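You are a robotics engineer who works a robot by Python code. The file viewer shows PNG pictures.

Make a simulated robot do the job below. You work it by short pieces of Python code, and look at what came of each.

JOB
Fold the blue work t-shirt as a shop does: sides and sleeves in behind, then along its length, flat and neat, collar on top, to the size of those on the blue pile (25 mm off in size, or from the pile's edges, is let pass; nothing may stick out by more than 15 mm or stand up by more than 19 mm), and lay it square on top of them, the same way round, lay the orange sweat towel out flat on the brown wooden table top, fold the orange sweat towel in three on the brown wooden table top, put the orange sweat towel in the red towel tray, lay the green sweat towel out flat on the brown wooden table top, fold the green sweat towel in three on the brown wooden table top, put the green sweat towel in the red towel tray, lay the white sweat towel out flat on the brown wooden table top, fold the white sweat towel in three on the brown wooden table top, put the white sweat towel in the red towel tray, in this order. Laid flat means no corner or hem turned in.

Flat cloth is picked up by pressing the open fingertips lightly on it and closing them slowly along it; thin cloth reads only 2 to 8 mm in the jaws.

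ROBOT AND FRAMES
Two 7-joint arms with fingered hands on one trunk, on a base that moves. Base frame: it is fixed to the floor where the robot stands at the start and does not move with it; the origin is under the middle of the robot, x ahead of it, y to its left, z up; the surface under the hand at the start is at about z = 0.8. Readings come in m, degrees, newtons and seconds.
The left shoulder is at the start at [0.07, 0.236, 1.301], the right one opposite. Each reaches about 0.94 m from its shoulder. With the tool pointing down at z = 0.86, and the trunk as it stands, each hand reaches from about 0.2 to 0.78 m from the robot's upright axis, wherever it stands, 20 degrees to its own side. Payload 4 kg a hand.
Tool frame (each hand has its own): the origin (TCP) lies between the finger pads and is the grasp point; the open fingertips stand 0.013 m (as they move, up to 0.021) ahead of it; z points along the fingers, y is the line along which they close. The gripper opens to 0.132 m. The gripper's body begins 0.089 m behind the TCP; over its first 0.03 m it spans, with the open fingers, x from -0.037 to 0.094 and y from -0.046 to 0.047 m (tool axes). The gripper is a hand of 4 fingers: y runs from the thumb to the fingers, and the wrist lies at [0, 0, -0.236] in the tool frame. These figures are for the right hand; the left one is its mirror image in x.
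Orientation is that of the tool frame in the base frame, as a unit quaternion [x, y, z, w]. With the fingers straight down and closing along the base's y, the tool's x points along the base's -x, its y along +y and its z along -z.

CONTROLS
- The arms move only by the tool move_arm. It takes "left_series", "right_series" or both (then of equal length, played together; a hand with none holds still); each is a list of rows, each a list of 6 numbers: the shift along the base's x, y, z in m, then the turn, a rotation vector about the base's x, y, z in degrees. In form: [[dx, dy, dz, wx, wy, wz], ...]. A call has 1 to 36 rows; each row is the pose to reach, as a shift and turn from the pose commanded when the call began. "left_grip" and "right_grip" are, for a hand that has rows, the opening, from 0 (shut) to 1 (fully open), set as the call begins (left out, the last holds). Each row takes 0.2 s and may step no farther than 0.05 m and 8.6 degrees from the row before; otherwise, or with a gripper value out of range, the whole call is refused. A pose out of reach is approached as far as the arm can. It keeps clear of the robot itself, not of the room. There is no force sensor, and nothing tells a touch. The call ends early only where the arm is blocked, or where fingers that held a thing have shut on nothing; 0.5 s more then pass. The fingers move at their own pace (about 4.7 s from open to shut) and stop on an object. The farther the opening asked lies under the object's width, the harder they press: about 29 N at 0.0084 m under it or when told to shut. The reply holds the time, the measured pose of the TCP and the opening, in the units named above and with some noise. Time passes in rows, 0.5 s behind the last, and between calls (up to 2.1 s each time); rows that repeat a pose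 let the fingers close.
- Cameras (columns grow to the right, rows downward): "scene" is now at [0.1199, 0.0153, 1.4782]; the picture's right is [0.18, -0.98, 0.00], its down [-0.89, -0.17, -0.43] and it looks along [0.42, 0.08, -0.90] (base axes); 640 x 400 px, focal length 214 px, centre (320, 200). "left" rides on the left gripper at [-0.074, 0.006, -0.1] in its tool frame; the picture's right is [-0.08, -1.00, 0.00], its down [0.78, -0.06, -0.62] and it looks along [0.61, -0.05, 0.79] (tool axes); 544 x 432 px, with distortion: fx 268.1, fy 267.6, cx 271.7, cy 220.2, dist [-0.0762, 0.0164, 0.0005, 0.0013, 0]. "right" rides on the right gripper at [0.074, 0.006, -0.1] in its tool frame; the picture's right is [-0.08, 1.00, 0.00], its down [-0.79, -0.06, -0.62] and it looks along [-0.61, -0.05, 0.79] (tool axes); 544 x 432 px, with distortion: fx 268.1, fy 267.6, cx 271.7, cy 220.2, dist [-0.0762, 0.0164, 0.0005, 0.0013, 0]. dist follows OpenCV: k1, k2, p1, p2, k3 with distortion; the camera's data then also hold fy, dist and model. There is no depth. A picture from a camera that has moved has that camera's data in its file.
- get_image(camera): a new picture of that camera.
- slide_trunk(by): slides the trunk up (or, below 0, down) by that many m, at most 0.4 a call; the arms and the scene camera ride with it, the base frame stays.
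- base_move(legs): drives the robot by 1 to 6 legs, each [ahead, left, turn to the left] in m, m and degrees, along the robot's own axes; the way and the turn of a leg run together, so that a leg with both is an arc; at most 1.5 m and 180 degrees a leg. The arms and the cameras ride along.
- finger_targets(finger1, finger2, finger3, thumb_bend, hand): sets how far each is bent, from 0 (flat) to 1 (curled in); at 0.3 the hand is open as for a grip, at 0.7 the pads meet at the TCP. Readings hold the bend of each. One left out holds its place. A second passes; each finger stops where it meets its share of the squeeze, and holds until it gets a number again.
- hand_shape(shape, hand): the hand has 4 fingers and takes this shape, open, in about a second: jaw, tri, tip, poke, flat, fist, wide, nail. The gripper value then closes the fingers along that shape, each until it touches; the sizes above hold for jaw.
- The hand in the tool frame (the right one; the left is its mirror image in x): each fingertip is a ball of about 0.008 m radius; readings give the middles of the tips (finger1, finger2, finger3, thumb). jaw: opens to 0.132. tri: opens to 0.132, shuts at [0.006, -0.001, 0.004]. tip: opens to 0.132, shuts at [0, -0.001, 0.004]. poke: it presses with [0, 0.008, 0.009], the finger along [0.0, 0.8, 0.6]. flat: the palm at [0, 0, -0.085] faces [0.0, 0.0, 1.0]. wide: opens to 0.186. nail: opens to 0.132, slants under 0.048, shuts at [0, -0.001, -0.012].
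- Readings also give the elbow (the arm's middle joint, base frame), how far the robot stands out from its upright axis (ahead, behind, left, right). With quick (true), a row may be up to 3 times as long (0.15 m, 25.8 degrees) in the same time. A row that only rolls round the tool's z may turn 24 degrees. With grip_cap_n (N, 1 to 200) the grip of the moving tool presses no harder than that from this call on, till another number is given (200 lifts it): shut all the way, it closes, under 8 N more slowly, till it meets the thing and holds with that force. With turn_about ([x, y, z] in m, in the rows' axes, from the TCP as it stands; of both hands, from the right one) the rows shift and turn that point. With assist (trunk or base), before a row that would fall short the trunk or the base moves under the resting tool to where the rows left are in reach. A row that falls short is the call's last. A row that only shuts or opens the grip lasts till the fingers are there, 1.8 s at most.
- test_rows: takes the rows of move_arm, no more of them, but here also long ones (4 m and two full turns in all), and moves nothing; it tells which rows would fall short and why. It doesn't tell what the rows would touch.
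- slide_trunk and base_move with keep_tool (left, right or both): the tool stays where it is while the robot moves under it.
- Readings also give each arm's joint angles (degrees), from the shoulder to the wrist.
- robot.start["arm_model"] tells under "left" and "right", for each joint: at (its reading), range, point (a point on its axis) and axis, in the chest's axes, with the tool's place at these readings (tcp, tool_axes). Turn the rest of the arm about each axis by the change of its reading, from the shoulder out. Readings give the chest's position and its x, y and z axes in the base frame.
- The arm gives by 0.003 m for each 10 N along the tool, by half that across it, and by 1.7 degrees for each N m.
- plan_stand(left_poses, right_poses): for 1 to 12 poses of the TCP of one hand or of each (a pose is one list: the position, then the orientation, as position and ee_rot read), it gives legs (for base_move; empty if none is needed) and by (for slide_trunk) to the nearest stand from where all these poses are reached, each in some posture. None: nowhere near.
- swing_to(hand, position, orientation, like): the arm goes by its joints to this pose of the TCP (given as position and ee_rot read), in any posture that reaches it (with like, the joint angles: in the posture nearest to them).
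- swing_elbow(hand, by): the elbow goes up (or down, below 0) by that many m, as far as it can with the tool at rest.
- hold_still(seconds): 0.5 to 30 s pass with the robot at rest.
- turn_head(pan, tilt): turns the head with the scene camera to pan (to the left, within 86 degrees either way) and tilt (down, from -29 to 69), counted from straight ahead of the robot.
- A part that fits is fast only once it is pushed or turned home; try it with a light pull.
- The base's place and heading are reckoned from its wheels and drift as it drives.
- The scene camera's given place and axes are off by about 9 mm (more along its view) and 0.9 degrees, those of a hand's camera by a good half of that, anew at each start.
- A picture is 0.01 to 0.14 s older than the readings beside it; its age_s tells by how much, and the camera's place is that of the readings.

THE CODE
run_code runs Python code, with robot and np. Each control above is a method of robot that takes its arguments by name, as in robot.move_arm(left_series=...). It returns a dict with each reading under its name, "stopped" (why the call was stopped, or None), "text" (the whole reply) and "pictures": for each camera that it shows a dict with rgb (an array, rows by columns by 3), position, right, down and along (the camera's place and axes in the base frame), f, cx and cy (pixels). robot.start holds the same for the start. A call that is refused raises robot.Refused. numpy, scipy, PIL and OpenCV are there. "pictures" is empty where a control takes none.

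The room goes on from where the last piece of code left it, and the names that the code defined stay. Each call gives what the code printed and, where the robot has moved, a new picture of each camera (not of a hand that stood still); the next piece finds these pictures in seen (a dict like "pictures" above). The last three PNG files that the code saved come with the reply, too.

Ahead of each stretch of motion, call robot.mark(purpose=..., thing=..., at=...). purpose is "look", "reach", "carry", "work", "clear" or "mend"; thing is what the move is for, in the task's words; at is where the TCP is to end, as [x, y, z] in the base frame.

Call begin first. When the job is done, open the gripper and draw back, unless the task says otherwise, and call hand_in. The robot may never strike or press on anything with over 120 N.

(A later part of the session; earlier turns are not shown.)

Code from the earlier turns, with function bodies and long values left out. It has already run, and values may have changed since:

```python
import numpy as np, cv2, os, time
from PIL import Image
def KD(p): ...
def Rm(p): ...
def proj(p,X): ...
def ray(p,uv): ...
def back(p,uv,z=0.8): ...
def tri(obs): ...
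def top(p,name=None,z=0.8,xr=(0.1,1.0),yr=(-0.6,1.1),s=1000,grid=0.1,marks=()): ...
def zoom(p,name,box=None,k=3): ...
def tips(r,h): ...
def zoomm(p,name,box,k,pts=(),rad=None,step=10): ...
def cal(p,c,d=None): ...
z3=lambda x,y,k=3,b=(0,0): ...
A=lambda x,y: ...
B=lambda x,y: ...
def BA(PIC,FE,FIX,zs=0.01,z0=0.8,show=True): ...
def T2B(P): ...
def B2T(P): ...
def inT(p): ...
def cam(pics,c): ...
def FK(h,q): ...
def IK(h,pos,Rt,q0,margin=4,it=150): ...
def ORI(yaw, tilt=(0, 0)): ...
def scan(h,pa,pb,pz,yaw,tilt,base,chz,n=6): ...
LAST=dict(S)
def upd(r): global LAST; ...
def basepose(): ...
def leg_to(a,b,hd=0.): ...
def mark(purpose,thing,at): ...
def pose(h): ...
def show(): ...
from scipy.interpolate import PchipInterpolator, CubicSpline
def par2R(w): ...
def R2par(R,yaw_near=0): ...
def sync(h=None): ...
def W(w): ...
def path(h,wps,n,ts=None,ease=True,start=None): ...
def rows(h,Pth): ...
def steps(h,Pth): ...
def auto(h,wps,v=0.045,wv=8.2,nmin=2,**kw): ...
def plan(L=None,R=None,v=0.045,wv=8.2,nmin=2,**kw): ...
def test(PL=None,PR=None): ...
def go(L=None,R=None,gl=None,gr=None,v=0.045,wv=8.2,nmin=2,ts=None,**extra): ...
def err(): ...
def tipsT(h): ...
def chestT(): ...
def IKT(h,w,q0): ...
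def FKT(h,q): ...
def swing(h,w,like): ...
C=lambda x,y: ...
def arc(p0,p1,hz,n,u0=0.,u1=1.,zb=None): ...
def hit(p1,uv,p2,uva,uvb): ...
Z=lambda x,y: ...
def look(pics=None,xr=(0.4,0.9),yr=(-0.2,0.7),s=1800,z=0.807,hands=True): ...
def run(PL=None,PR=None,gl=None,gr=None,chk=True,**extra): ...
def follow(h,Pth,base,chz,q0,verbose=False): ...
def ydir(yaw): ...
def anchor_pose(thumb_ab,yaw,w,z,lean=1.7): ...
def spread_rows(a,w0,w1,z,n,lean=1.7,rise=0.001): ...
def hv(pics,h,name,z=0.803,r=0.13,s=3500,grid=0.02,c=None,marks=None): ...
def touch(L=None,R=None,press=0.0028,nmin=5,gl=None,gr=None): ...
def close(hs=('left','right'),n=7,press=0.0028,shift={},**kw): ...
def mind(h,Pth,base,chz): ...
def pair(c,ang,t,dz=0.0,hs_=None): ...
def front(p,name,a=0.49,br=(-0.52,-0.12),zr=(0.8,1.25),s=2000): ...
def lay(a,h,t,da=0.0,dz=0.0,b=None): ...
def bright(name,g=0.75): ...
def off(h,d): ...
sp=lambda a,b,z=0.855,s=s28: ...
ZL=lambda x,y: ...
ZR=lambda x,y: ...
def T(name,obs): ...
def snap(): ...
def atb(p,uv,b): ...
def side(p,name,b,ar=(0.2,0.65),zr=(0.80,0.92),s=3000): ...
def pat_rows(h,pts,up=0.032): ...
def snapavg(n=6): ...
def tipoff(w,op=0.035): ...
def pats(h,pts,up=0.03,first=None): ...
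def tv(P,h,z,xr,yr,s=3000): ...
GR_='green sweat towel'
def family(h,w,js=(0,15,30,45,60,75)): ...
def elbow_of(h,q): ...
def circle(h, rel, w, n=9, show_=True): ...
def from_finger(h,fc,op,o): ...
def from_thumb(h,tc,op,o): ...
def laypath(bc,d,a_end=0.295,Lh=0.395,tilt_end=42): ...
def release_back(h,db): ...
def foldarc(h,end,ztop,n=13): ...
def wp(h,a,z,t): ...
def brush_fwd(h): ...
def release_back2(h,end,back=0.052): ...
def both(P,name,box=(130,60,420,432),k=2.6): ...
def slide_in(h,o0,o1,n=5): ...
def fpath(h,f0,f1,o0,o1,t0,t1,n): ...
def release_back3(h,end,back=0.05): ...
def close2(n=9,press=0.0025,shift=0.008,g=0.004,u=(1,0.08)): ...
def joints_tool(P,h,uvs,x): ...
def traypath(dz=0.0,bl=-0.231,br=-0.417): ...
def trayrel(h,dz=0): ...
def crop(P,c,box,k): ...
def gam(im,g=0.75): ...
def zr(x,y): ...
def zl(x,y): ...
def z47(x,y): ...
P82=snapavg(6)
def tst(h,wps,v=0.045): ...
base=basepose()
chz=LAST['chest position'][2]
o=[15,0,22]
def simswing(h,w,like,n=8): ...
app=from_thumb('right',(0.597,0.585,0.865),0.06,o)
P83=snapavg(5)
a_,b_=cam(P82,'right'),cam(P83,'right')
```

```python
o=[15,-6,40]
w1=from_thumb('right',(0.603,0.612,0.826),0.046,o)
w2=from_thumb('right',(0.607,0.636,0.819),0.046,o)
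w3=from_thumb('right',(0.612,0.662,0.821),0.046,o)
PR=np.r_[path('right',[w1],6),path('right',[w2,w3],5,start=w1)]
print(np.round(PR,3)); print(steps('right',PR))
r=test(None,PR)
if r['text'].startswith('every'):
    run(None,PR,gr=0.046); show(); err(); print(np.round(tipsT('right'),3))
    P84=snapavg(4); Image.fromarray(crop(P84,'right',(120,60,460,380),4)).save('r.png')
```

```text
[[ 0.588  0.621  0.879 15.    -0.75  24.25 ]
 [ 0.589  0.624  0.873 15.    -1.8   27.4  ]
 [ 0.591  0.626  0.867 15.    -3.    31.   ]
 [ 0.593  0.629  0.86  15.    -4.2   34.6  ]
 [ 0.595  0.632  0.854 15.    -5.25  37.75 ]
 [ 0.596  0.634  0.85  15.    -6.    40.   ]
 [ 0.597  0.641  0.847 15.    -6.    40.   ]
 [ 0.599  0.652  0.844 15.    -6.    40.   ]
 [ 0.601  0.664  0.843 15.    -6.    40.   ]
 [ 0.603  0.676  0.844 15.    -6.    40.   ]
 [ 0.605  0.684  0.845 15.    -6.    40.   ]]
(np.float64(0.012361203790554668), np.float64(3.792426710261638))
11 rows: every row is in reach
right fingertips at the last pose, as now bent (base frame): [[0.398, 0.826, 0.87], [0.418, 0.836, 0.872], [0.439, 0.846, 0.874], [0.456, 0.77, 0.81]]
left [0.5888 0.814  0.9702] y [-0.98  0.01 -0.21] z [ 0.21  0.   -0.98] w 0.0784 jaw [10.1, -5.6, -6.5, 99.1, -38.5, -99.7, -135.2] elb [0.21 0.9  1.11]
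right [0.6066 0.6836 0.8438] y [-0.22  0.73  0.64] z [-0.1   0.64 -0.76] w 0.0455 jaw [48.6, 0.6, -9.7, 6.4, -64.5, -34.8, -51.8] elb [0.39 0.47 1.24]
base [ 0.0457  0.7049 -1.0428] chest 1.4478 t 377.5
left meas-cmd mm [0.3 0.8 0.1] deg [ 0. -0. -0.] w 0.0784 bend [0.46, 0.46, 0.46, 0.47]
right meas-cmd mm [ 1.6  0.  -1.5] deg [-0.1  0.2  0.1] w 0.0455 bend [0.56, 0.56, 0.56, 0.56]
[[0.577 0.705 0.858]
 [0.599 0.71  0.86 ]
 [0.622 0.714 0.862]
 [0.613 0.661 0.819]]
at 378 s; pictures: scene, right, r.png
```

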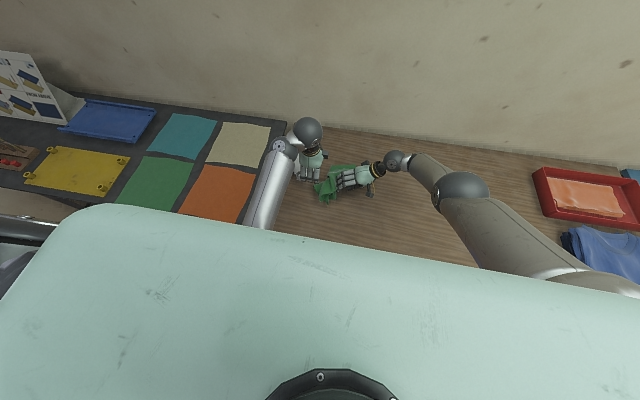

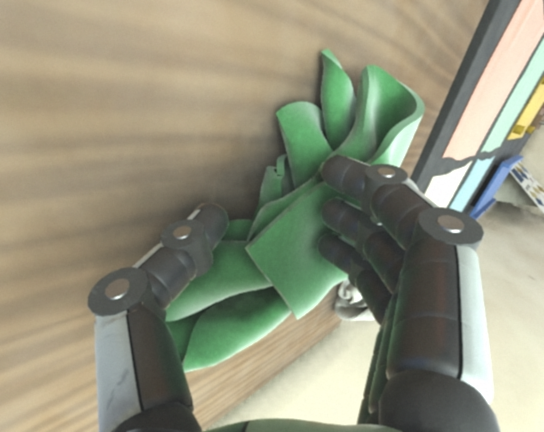

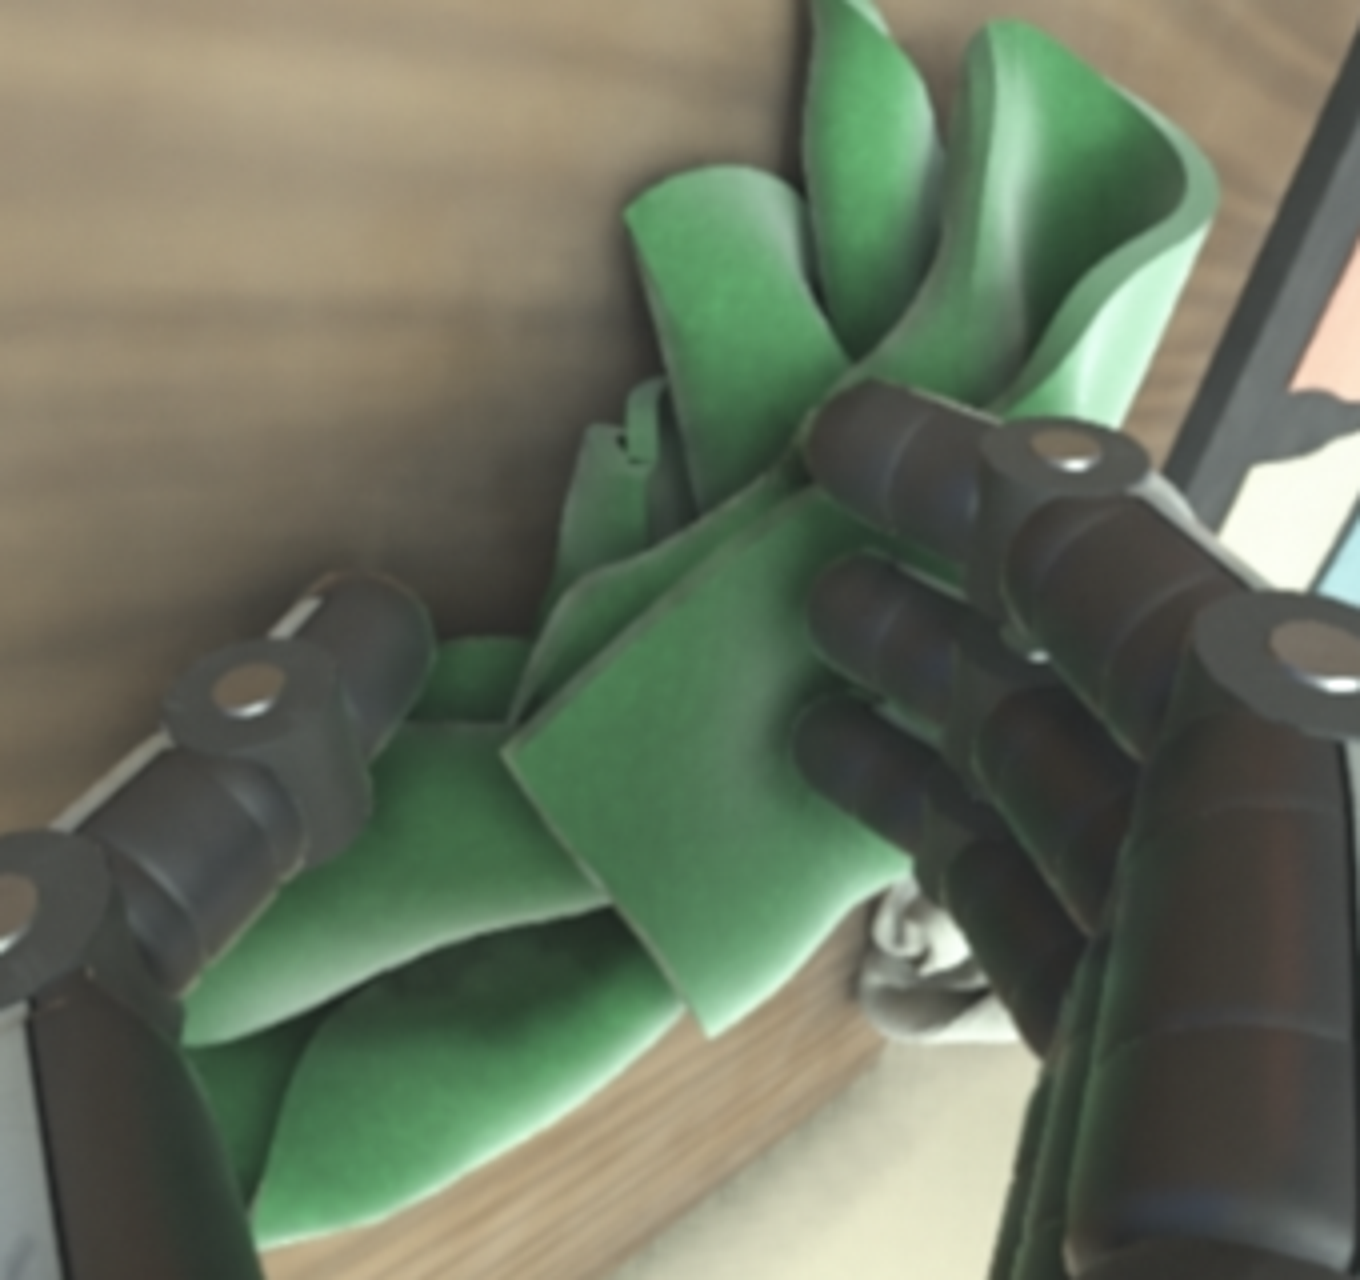

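```python
c_=cam(P84,'right'); print(np.round(c_['position'],3))
p,R=pose('right')
for nm,uv in(('corner',(245.75,247.5)),('second',(265,205)),('hem',(300,196)),('short',(297,319))):
    for z in(0.82,0.83,0.84,0.85):
        X=back(c_,[uv],z)[0]; print(nm,np.round(X,3),'tool',np.round(R.inv().apply(X-p),3))
print(proj(c_,tipsT('right')))
Image.fromarray(gam(crop(P84,'left',(140,90,400,290),5))).save('l.png')
Image.fromarray(gam(crop(P84,'scene',(305,150,385,215),14))).save('s.png')
```

```text
[0.537 0.605 0.919]
corner [0.639 0.689 0.82 ] tool [-0.031 -0.018  0.019]
corner [0.629 0.681 0.83 ] tool [-0.02  -0.016  0.006]
corner [0.618 0.672 0.84 ] tool [-0.009 -0.013 -0.006]
corner [0.608 0.664 0.85 ] tool [ 0.003 -0.011 -0.018]
second [0.611 0.699 0.82 ] tool [-0.007 -0.005  0.028]
second [0.604 0.69  0.83 ] tool [ 0.002 -0.004  0.015]
second [0.596 0.68  0.84 ] tool [ 0.011 -0.003  0.002]
second [0.589 0.671 0.85 ] tool [ 0.02  -0.002 -0.011]
hem [0.612 0.729 0.82 ] tool [-0.014  0.017  0.047]
hem [0.604 0.716 0.83 ] tool [-0.004  0.016  0.032]
hem [0.596 0.704 0.84 ] tool [0.005 0.015 0.017]
hem [0.589 0.691 0.85 ] tool [0.015 0.014 0.002]
short [0.771 0.775 0.82 ] tool [-0.179  0.015  0.06 ]
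short [0.747 0.758 0.83 ] tool [-0.153  0.014  0.044]
short [0.724 0.741 0.84 ] tool [-0.127  0.013  0.028]
short [0.7   0.723 0.85 ] tool [-0.1    0.012  0.011]
[[339.28394304 174.9295499 ]
 [335.55571917 216.97950214]
 [331.46302252 251.63184619]
 [205.37994201 222.86136611]]
at 378 s; pictures: l.png, s.png
```

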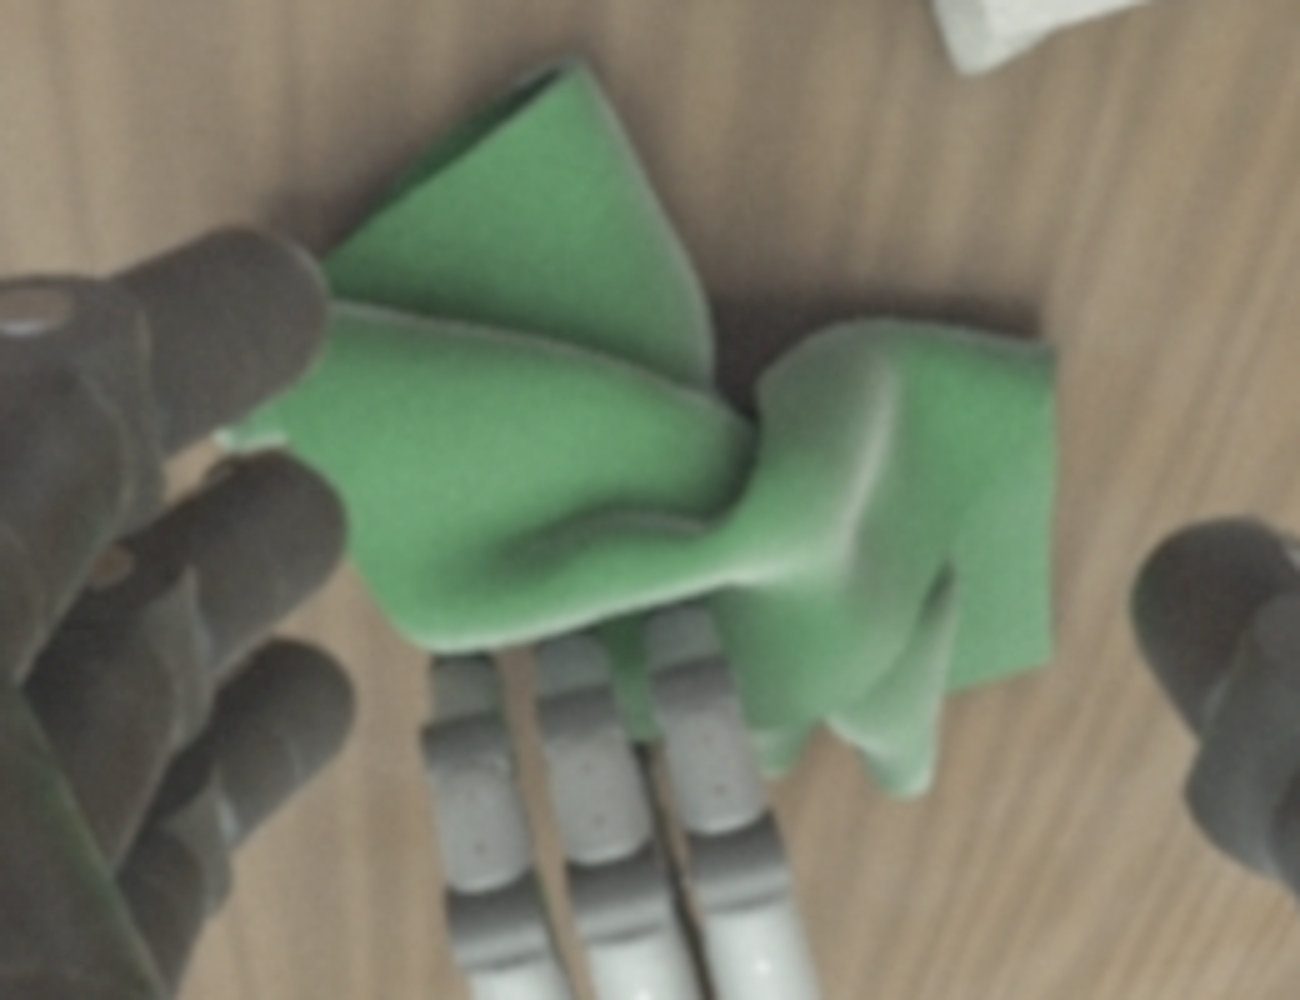

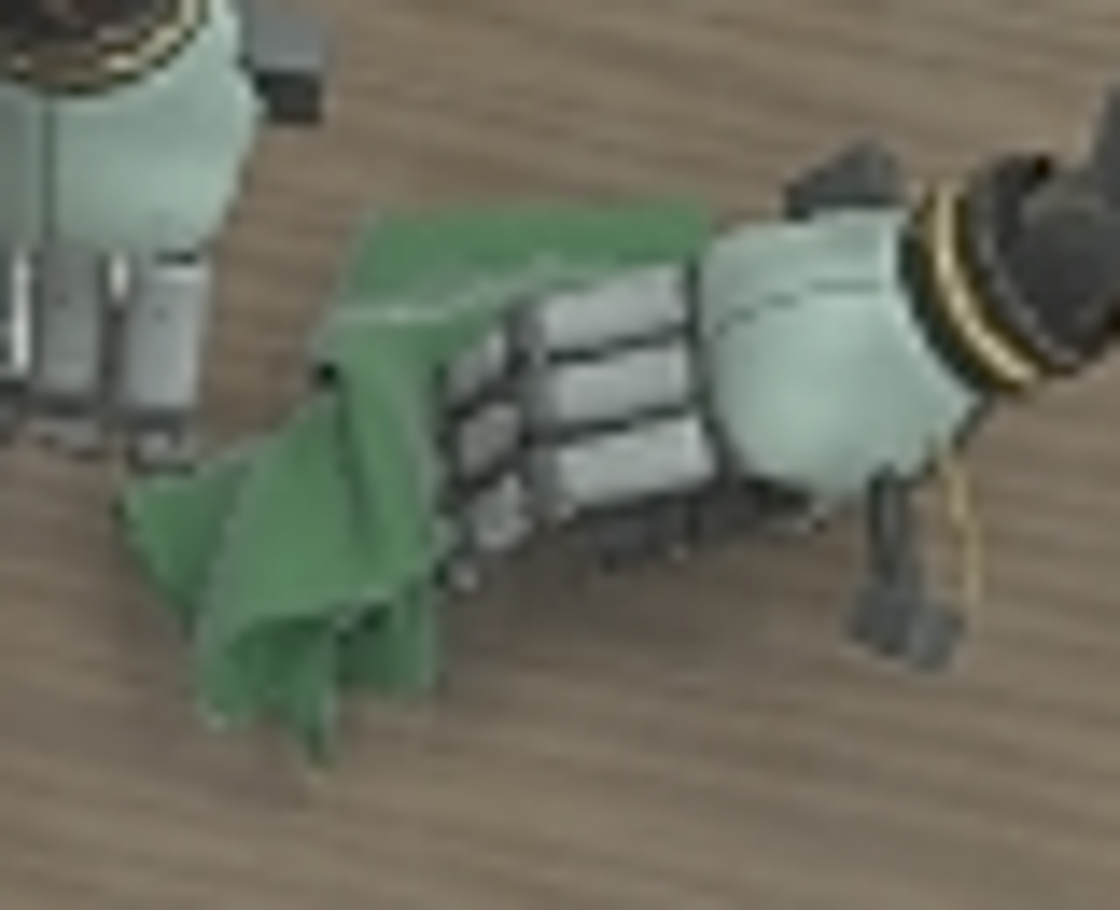

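```python
def tpath(h,keys,op0,n,op1=0.004):
    # keys: list of (row, thumb centre, orientation)
    ks=np.array([k[0] for k in keys],float); V=np.array([list(k[1])+list(k[2]) for k in keys],float)
    f=PchipInterpolator(ks,V,axis=0); P=[]
    for k in range(1,n+1):
        v=f(min(k,ks[-1])); P.append(from_thumb(h,v[:3],max(op1,op0-0.0056*k),v[3:]))
    return np.array(P)
PR=tpath('right',[(0,(0.612,0.662,0.821),(15,-6,40)),(3,(0.616,0.674,0.822),(15,-3,40)),(8,(0.615,0.678,0.838),(15,0,38))],0.046,10)
print(np.round(PR,3))
run(None,PR,gr=0); err(); print(np.round(tipsT('right'),3))
P85=snapavg(3); Image.fromarray(crop(P85,'right',(120,60,460,380),4)).save('r.png')
```

```text
[[ 0.607  0.687  0.844 15.    -4.881 40.   ]
 [ 0.609  0.689  0.842 15.    -3.863 40.   ]
 [ 0.61   0.69   0.841 15.    -3.    40.   ]
 [ 0.611  0.689  0.84  15.    -2.254 39.896]
 [ 0.611  0.688  0.841 15.    -1.561 39.608]
 [ 0.612  0.687  0.842 15.    -0.94  39.172]
 [ 0.612  0.685  0.844 15.    -0.413 38.624]
 [ 0.612  0.685  0.848 15.    -0.    38.   ]
 [ 0.612  0.685  0.848 15.    -0.    38.   ]
 [ 0.612  0.685  0.848 15.    -0.    38.   ]]
left meas-cmd mm [0.2 0.6 0.2] deg [ 0. -0. -0.] w 0.0784 bend [0.46, 0.46, 0.46, 0.47]
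right meas-cmd mm [-0.1  0.2 -0.2] deg [ 0.2 -0.   0.1] w 0.0 bend [0.76, 0.68, 0.73, 0.7]
[[0.592 0.676 0.839]
 [0.61  0.697 0.849]
 [0.634 0.692 0.849]
 [0.613 0.682 0.842]]
at 381 s; pictures: scene, right, r.png
```

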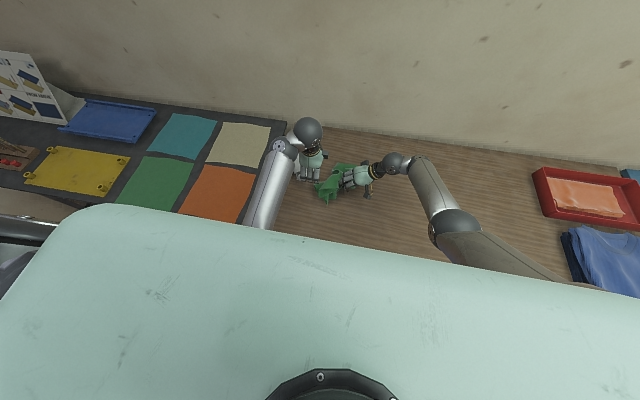

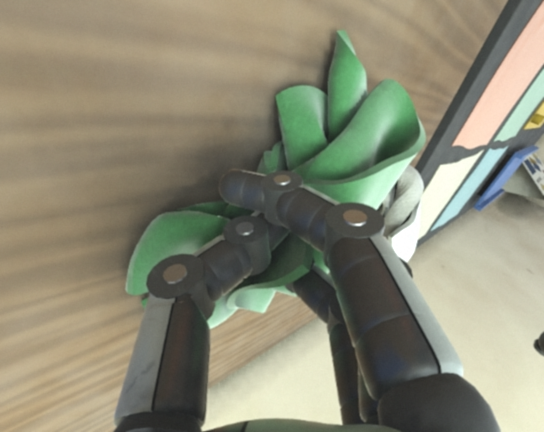

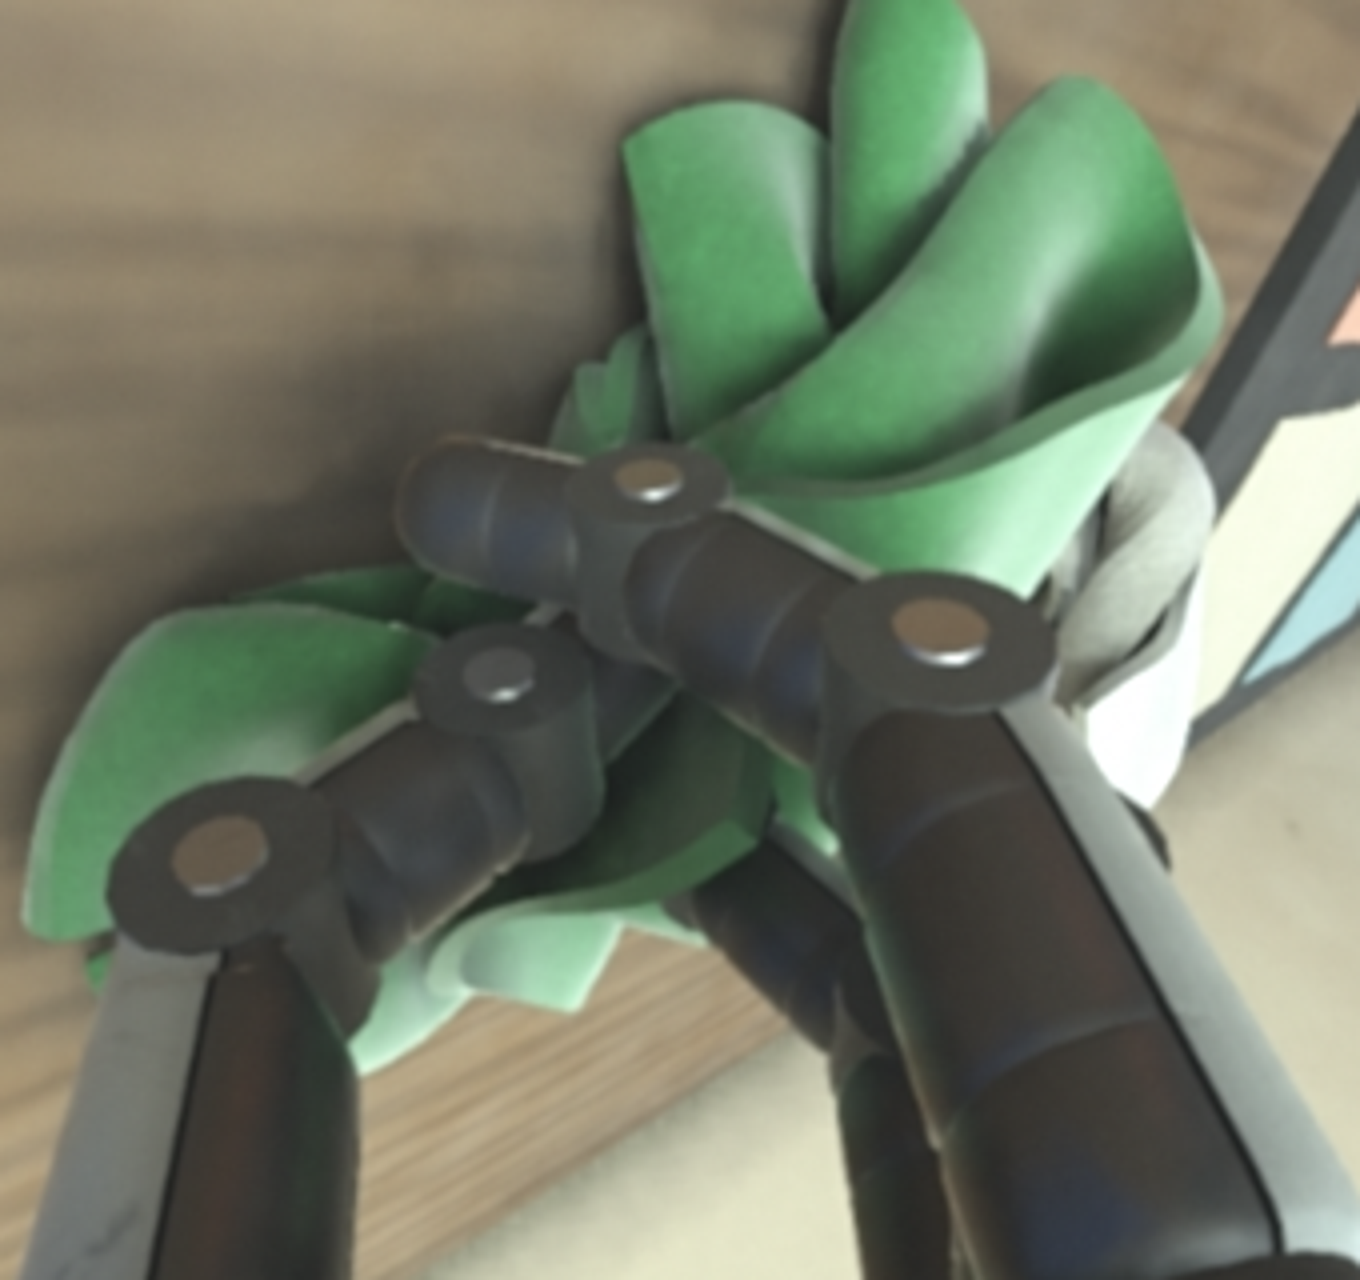

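```python
wR=[[0.612,0.675,0.89,20,5,32],[0.62,0.65,1.0,45,20,16],[0.64,0.60,1.17,75,38,4],[0.66,0.58,1.30,90,48,0]]
print(tst('right',wR))
for wL in([[0.60,0.87,1.02,90,25,-10],[0.62,0.86,1.07,90,15,-50]],[[0.61,0.87,1.03,90,35,-5],[0.63,0.86,1.07,90,25,-45]],[[0.61,0.87,1.03,90,35,-5],[0.63,0.86,1.08,80,30,-35]]):
    print(tst('left',wL))
res=circle('left',np.array([0.62,0.72,1.05])-[base[0],base[1],chz],[90,10,-55])
res=circle('left',np.array([0.63,0.86,1.07])-[base[0],base[1],chz],[90,15,-50])
```

```text
(18, 'every row is in reach\nright fingertips at the last pose, as now bent (base frame): [[0.527, 0.691, 1.313], [0.511, 0.711, 1.286], [0.515, 0.736, 1.306], [0.516, 0.712, 1.299]]')
(9, "left hand would fall short: row 3, 4, 5, 6, 7, 8, 9 (row 3: the arm would meet the robot's body; short by 0.02 m and 5.0 degrees; another posture of the arm reaches the last pose; with assist the robot looks for a place from which the rows are in reach)\nleft f")
(11, "left hand would fall short: row 6 (row 6: the arm would meet the robot's body; short by 0.005 m and 2.0 degrees; another posture of the arm reaches the last pose; with assist the robot looks for a place from which the rows are in reach)\nleft fingertips at the ")
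(9, "left hand would fall short: row 6 (row 6: the arm would meet the robot's body; short by 0.013 m and 5.0 degrees; another posture of the arm reaches the last pose; with assist the robot looks for a place from which the rows are in reach)\nleft fingertips at the ")
0 19.8 [ 24   9  -3  80 -84 -26 -85] elb [ 0.24  0.28 -0.3 ]
15 9.1 [ 26  11  -7  78 -84 -23 -83] elb [ 0.25  0.3  -0.29]
30 0.0 [ 29  14 -11  78 -83 -19 -81] elb [ 0.26  0.31 -0.28]
45 0.0 [ 32  23 -26  81 -73  -8 -75] elb [ 0.26  0.36 -0.26]
60 0.0 [ 38  31 -42  84 -61   2 -68] elb [ 0.27  0.4  -0.23]
75 0.0 [ 48  38 -62  86 -47  10 -59] elb [ 0.29  0.43 -0.18]
90 0.0 [ 61  42 -85  88 -31  15 -49] elb [ 0.31  0.44 -0.13]
105 0.0 [  76   41 -109   90  -14   19  -38] elb [ 0.34  0.44 -0.08]
120 0.0 [  88   35 -131   90    5   20  -26] elb [ 0.36  0.41 -0.03]
135 1.7 [  95   28 -147   89   20   18  -16] elb [0.38 0.38 0.  ]
0 33.2 [ 23  25  -1  85 -84 -15 -84] elb [ 0.22  0.38 -0.28]
15 22.2 [ 24  27  -4  84 -84 -13 -83] elb [ 0.22  0.39 -0.27]
30 11.1 [ 26  29  -7  83 -84 -11 -82] elb [ 0.23  0.4  -0.26]
45 0.0 [ 29  31 -10  82 -84  -9 -82] elb [ 0.24  0.41 -0.25]
60 0.0 [ 32  40 -26  85 -72   2 -76] elb [ 0.24  0.45 -0.21]
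75 0.0 [ 40  49 -45  88 -59  11 -69] elb [ 0.24  0.48 -0.17]
90 0.0 [ 55  55 -70  91 -43  18 -60] elb [ 0.25  0.5  -0.12]
105 0.0 [  75   57 -101   93  -25   23  -50] elb [ 0.27  0.51 -0.06]
120 0.0 [  93   52 -130   93   -5   25  -38] elb [ 0.3   0.49 -0.01]
135 3.4 [ 101   46 -147   93   10   25  -30] elb [0.32 0.47 0.03]
at 381 s; pictures: scene
```

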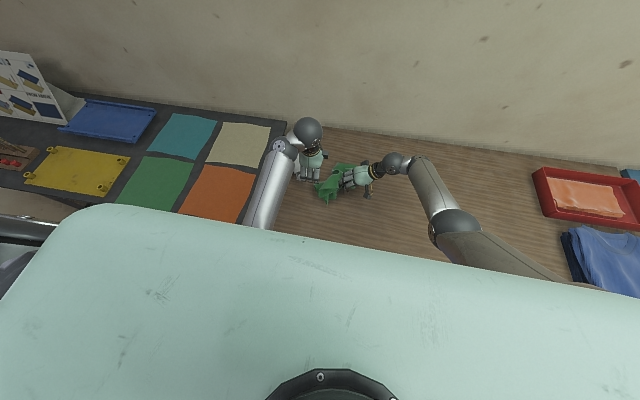

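```python
mark('work',GR_,[0.66,0.58,1.30])
go(None,wR,v=0.04); show(); err()
P86=snapavg(5)
Image.fromarray(gam(crop(P86,'scene',(280,40,460,240),6))).save('s.png')
Image.fromarray(gam(crop(P86,'left',(0,0,544,432),2))).save('l.png')
```

```text
left [0.5885 0.8137 0.9703] y [-0.98  0.01 -0.21] z [ 0.21  0.   -0.98] w 0.0784 jaw [10.1, -5.6, -6.5, 99.0, -38.5, -99.6, -135.1] elb [0.21 0.91 1.11]
right [0.66   0.5801 1.3001] y [-0.67  0.   -0.74] z [ 0.74  0.   -0.67] w 0.0 jaw [112.9, 33.2, -100.7, 120.8, -78.4, -30.6, -4.5] elb [0.4  0.3  1.56]
base [ 0.0457  0.7049 -1.0428] chest 1.4479 t 384.9
left meas-cmd mm [0.  0.5 0.2] deg [ 0. -0. -0.] w 0.0784 bend [0.46, 0.46, 0.46, 0.47]
right meas-cmd mm [-0.   0.1  0.1] deg [ 0.1 -0.1  0.1] w 0.0 bend [0.8, 0.66, 0.78, 0.7]
at 391 s; pictures: scene, right, s.png, l.png
```

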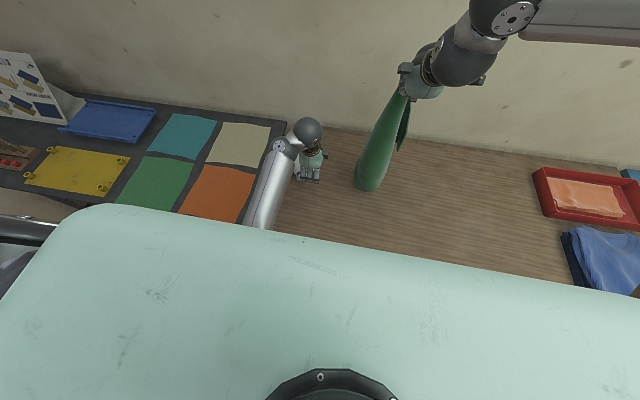

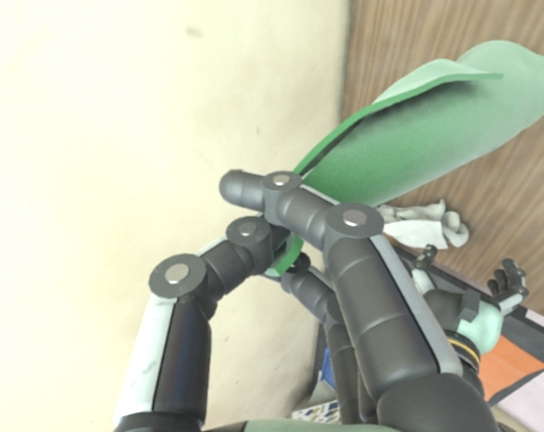

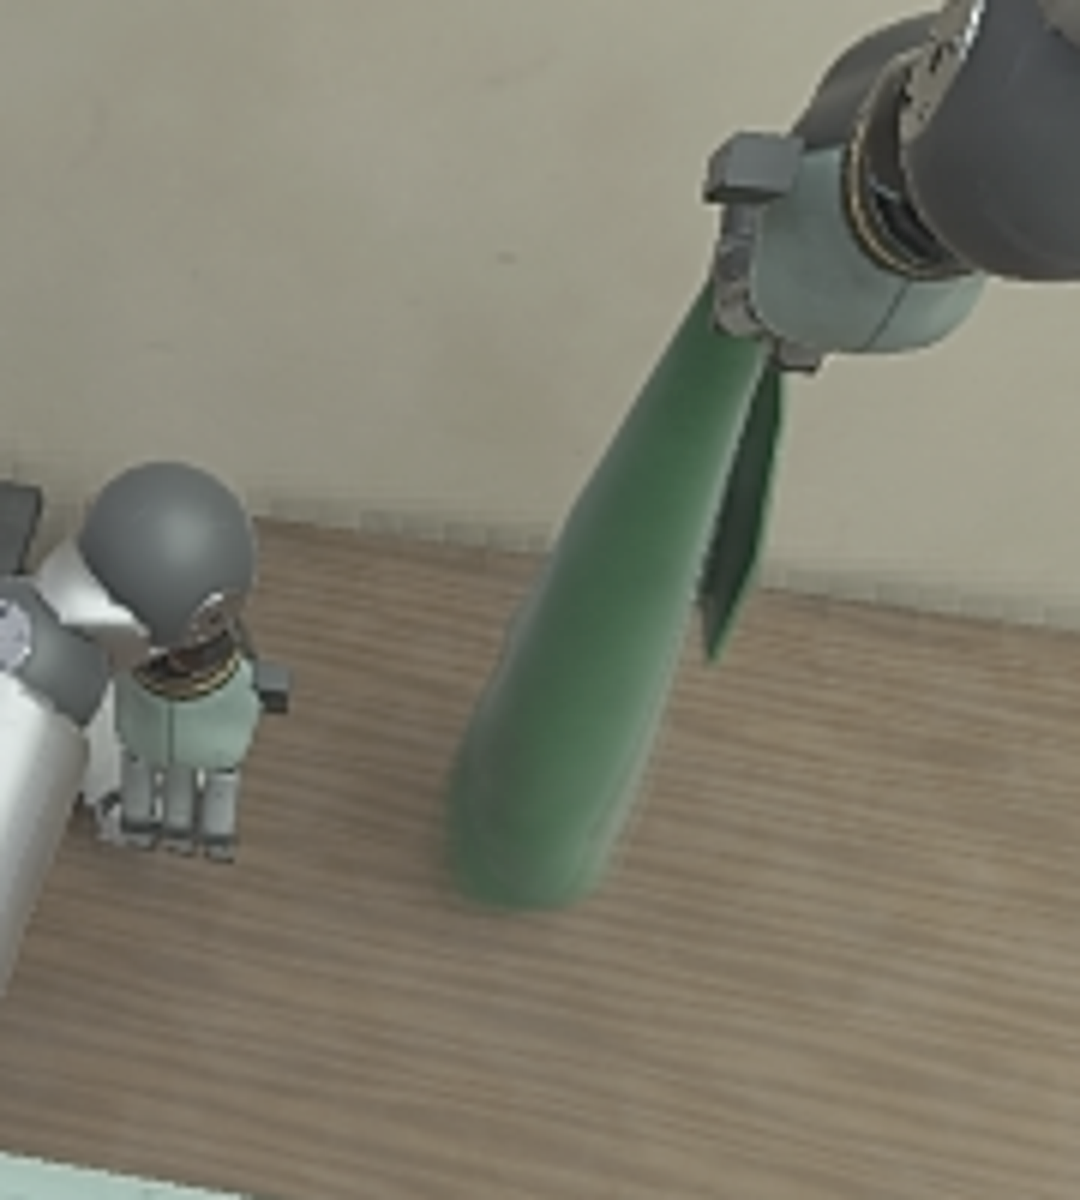

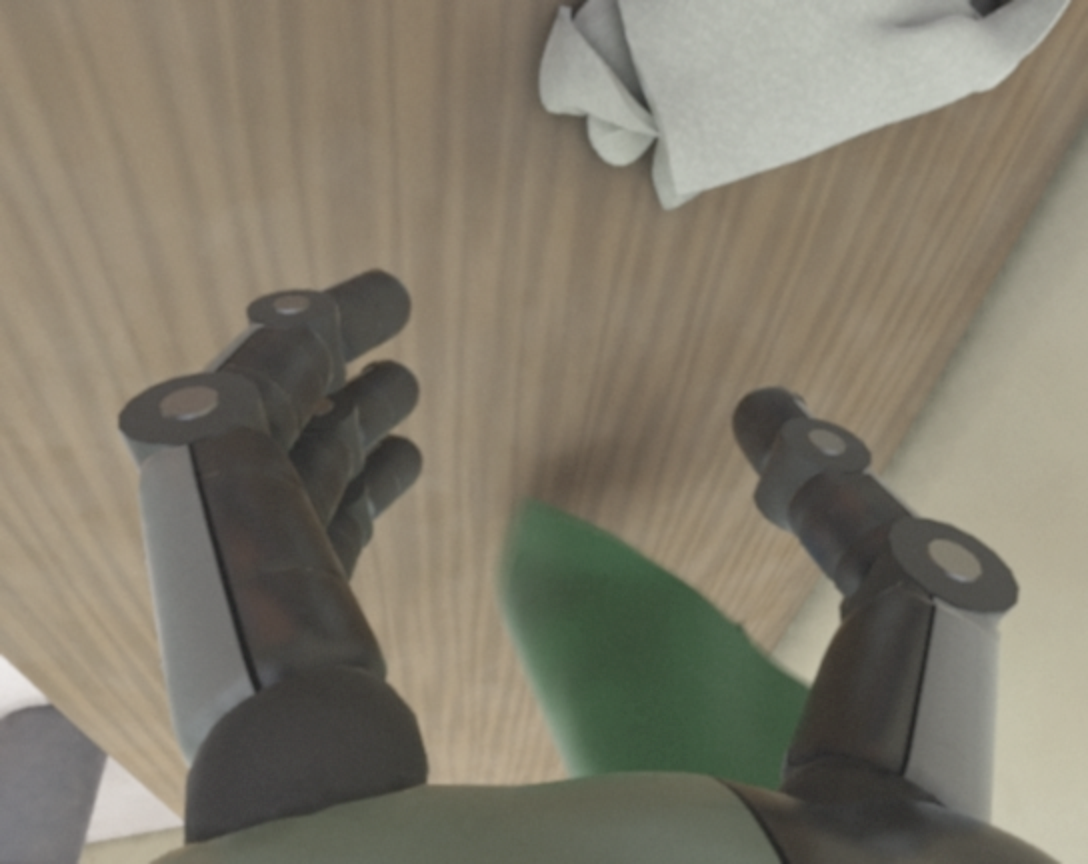

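```python
P87=snapavg(2)
Image.fromarray(gam(crop(P87,'scene',(340,70,440,200),9),0.6)).save('s.png')
Image.fromarray(crop(P87,'right',(270,20,544,290),5)).save('r.png')
Image.fromarray(gam(crop(P87,'left',(220,220,440,420),5),0.55)).save('l.png')
for c in P87: print(c,np.round(cam(P87,c)['position'],3))
```

```text
scene [0.161 0.719 1.633]
left [0.553 0.887 1.071]
right [0.58  0.499 1.362]
at 391 s; pictures: s.png, r.png, l.png
```

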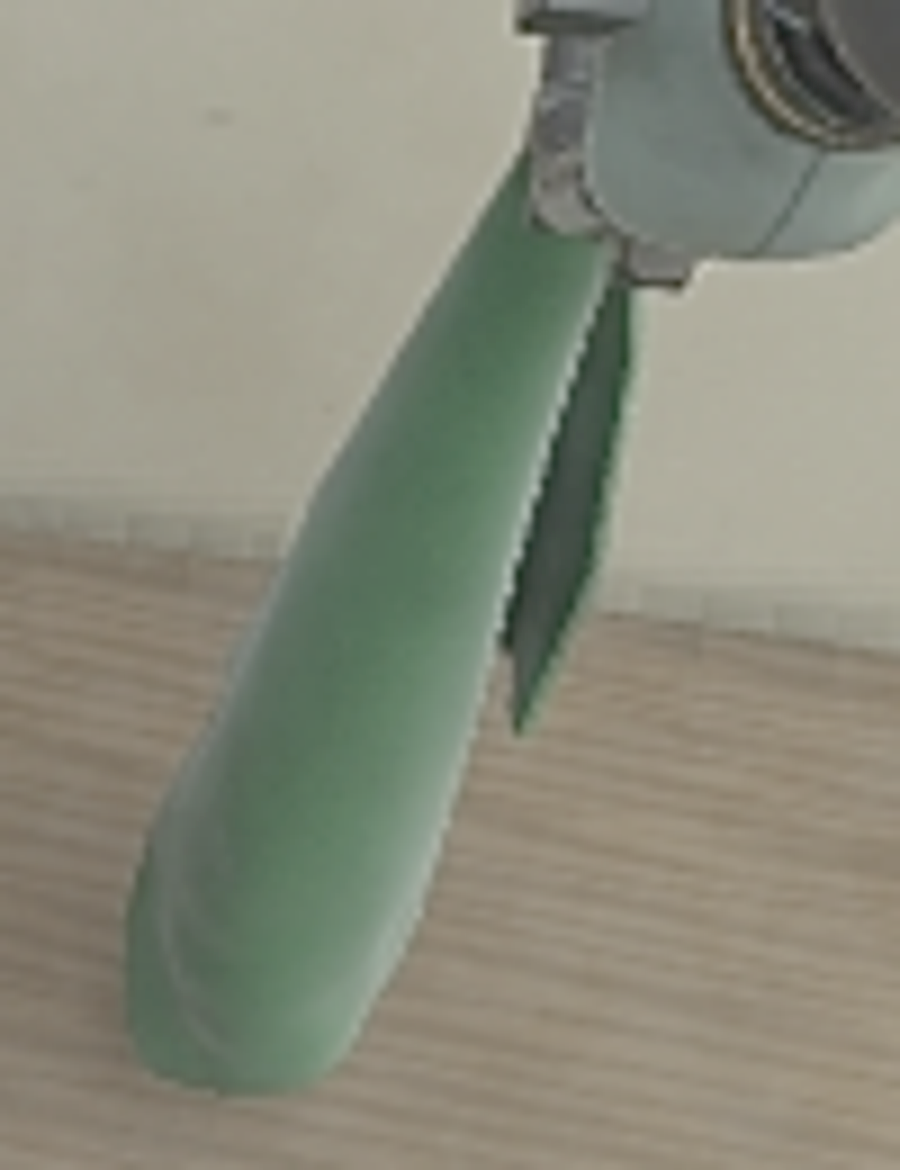

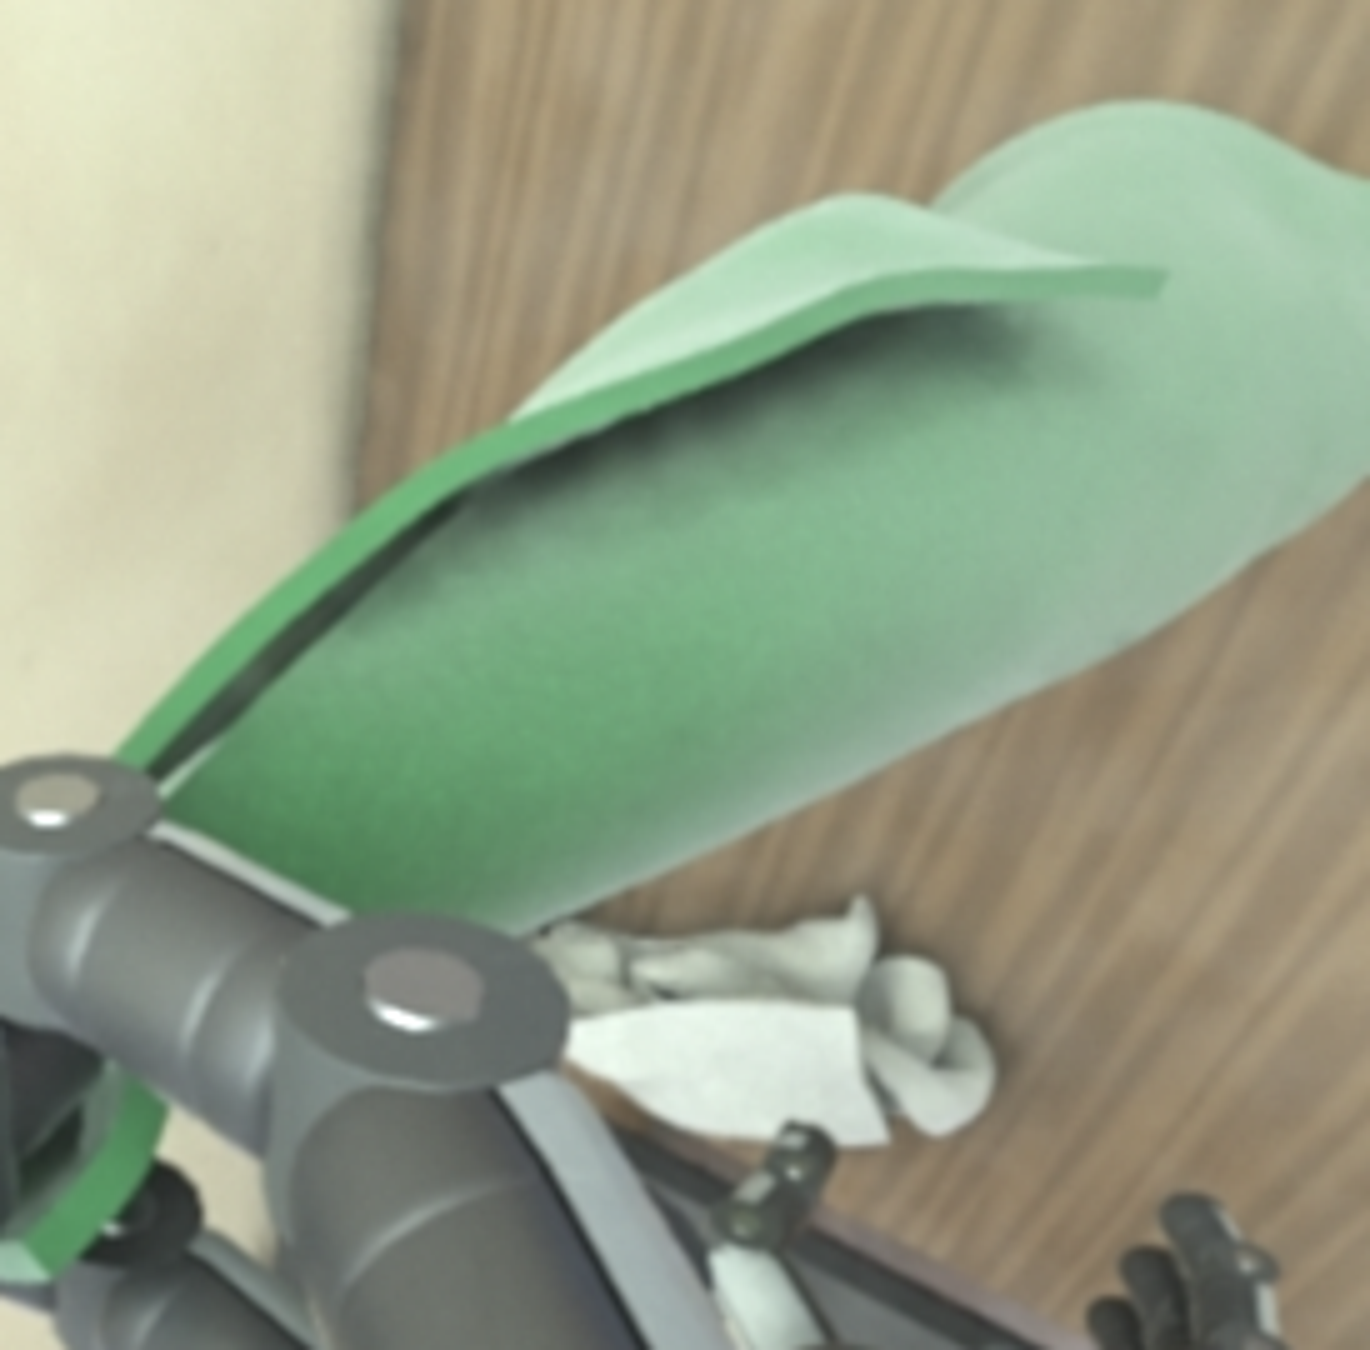

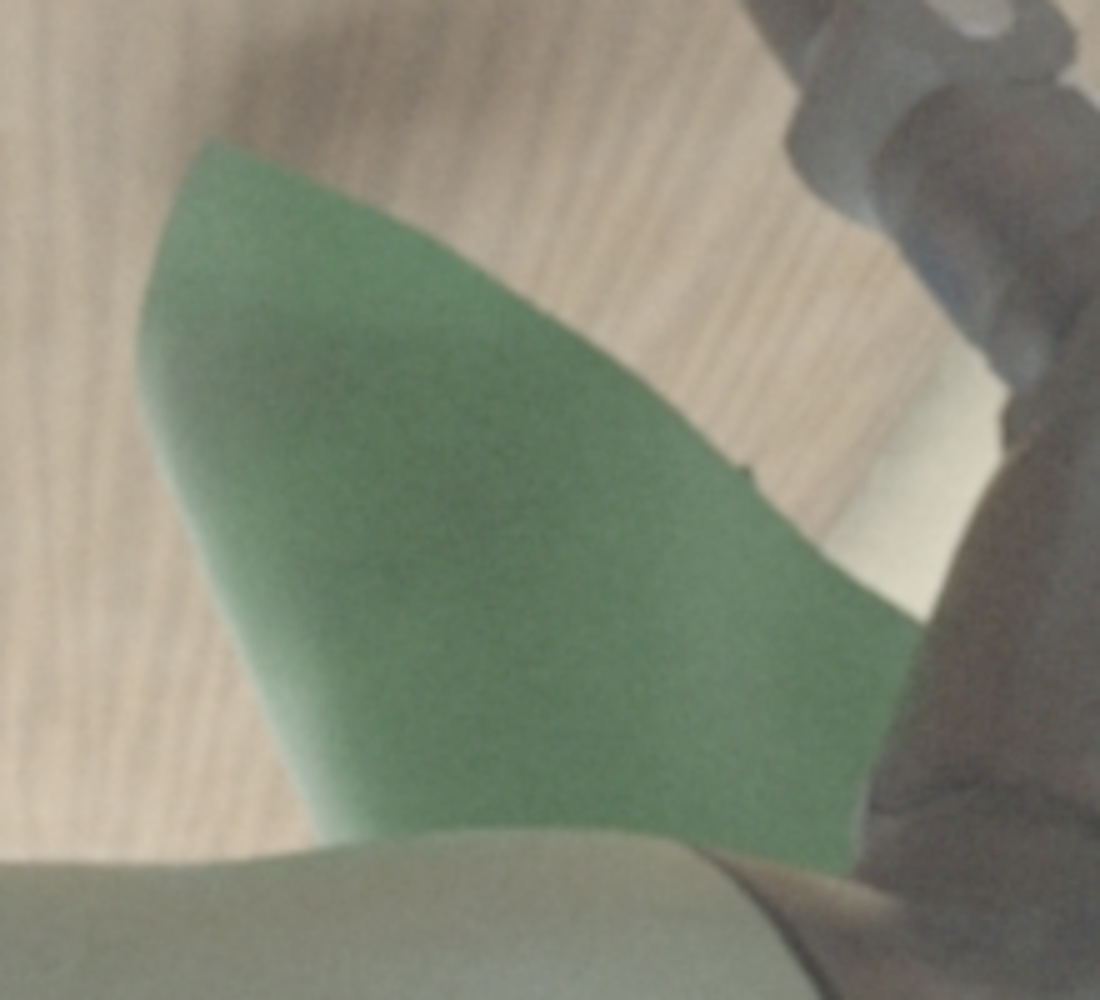

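```python
s_,r_,l_=cam(P87,'scene'),cam(P87,'right'),cam(P87,'left')
S=lambda x,y:(340+x/9,70+y/9); Rr=lambda x,y:(270+x/5,20+y/5); Ll=lambda x,y:(220+x/5,220+y/5)
T('G2',[(s_,S(520,738)),(r_,Rr(1165,280))])
T('hem bend',[(s_,S(603,550)),(r_,Rr(890,290))])
T('hem up',[(s_,S(635,350)),(r_,Rr(480,455))])
T('bulge',[(s_,S(505,650)),(r_,Rr(860,195))])
T('G3',[(s_,S(135,1040)),(l_,Ll(215,140))])
print(hit(s_,S(603,550),r_,Rr(700,365),Rr(1000,283)))
print(hit(s_,S(560,650),r_,Rr(900,290),Rr(1165,280)))
print(np.round(tipsT('right'),3))
```

```text
G2 [0.6306 0.5411 1.0768] [[-0.2, -0.2], [1.0, -0.8]]
hem bend [0.6493 0.5369 1.149 ] [[0.4, 0.4], [-2.4, 1.9]]
hem up [0.6721 0.5498 1.208 ] [[0.1, 0.4], [-1.5, 0.9]]
bulge [0.6904 0.5378 1.0522] [[0.3, 0.4], [-1.7, 1.5]]
G3 [0.6162 0.6429 0.8328] [[-0.9, 1.8], [5.7, 3.2]]
[0.64866659 0.53875663 1.15115838]
[0.64031085 0.53887684 1.11213427]
[[0.668 0.557 1.313]
 [0.657 0.58  1.286]
 [0.665 0.603 1.308]
 [0.659 0.58  1.298]]
at 391 s; pictures: none, as the robot has not moved
```

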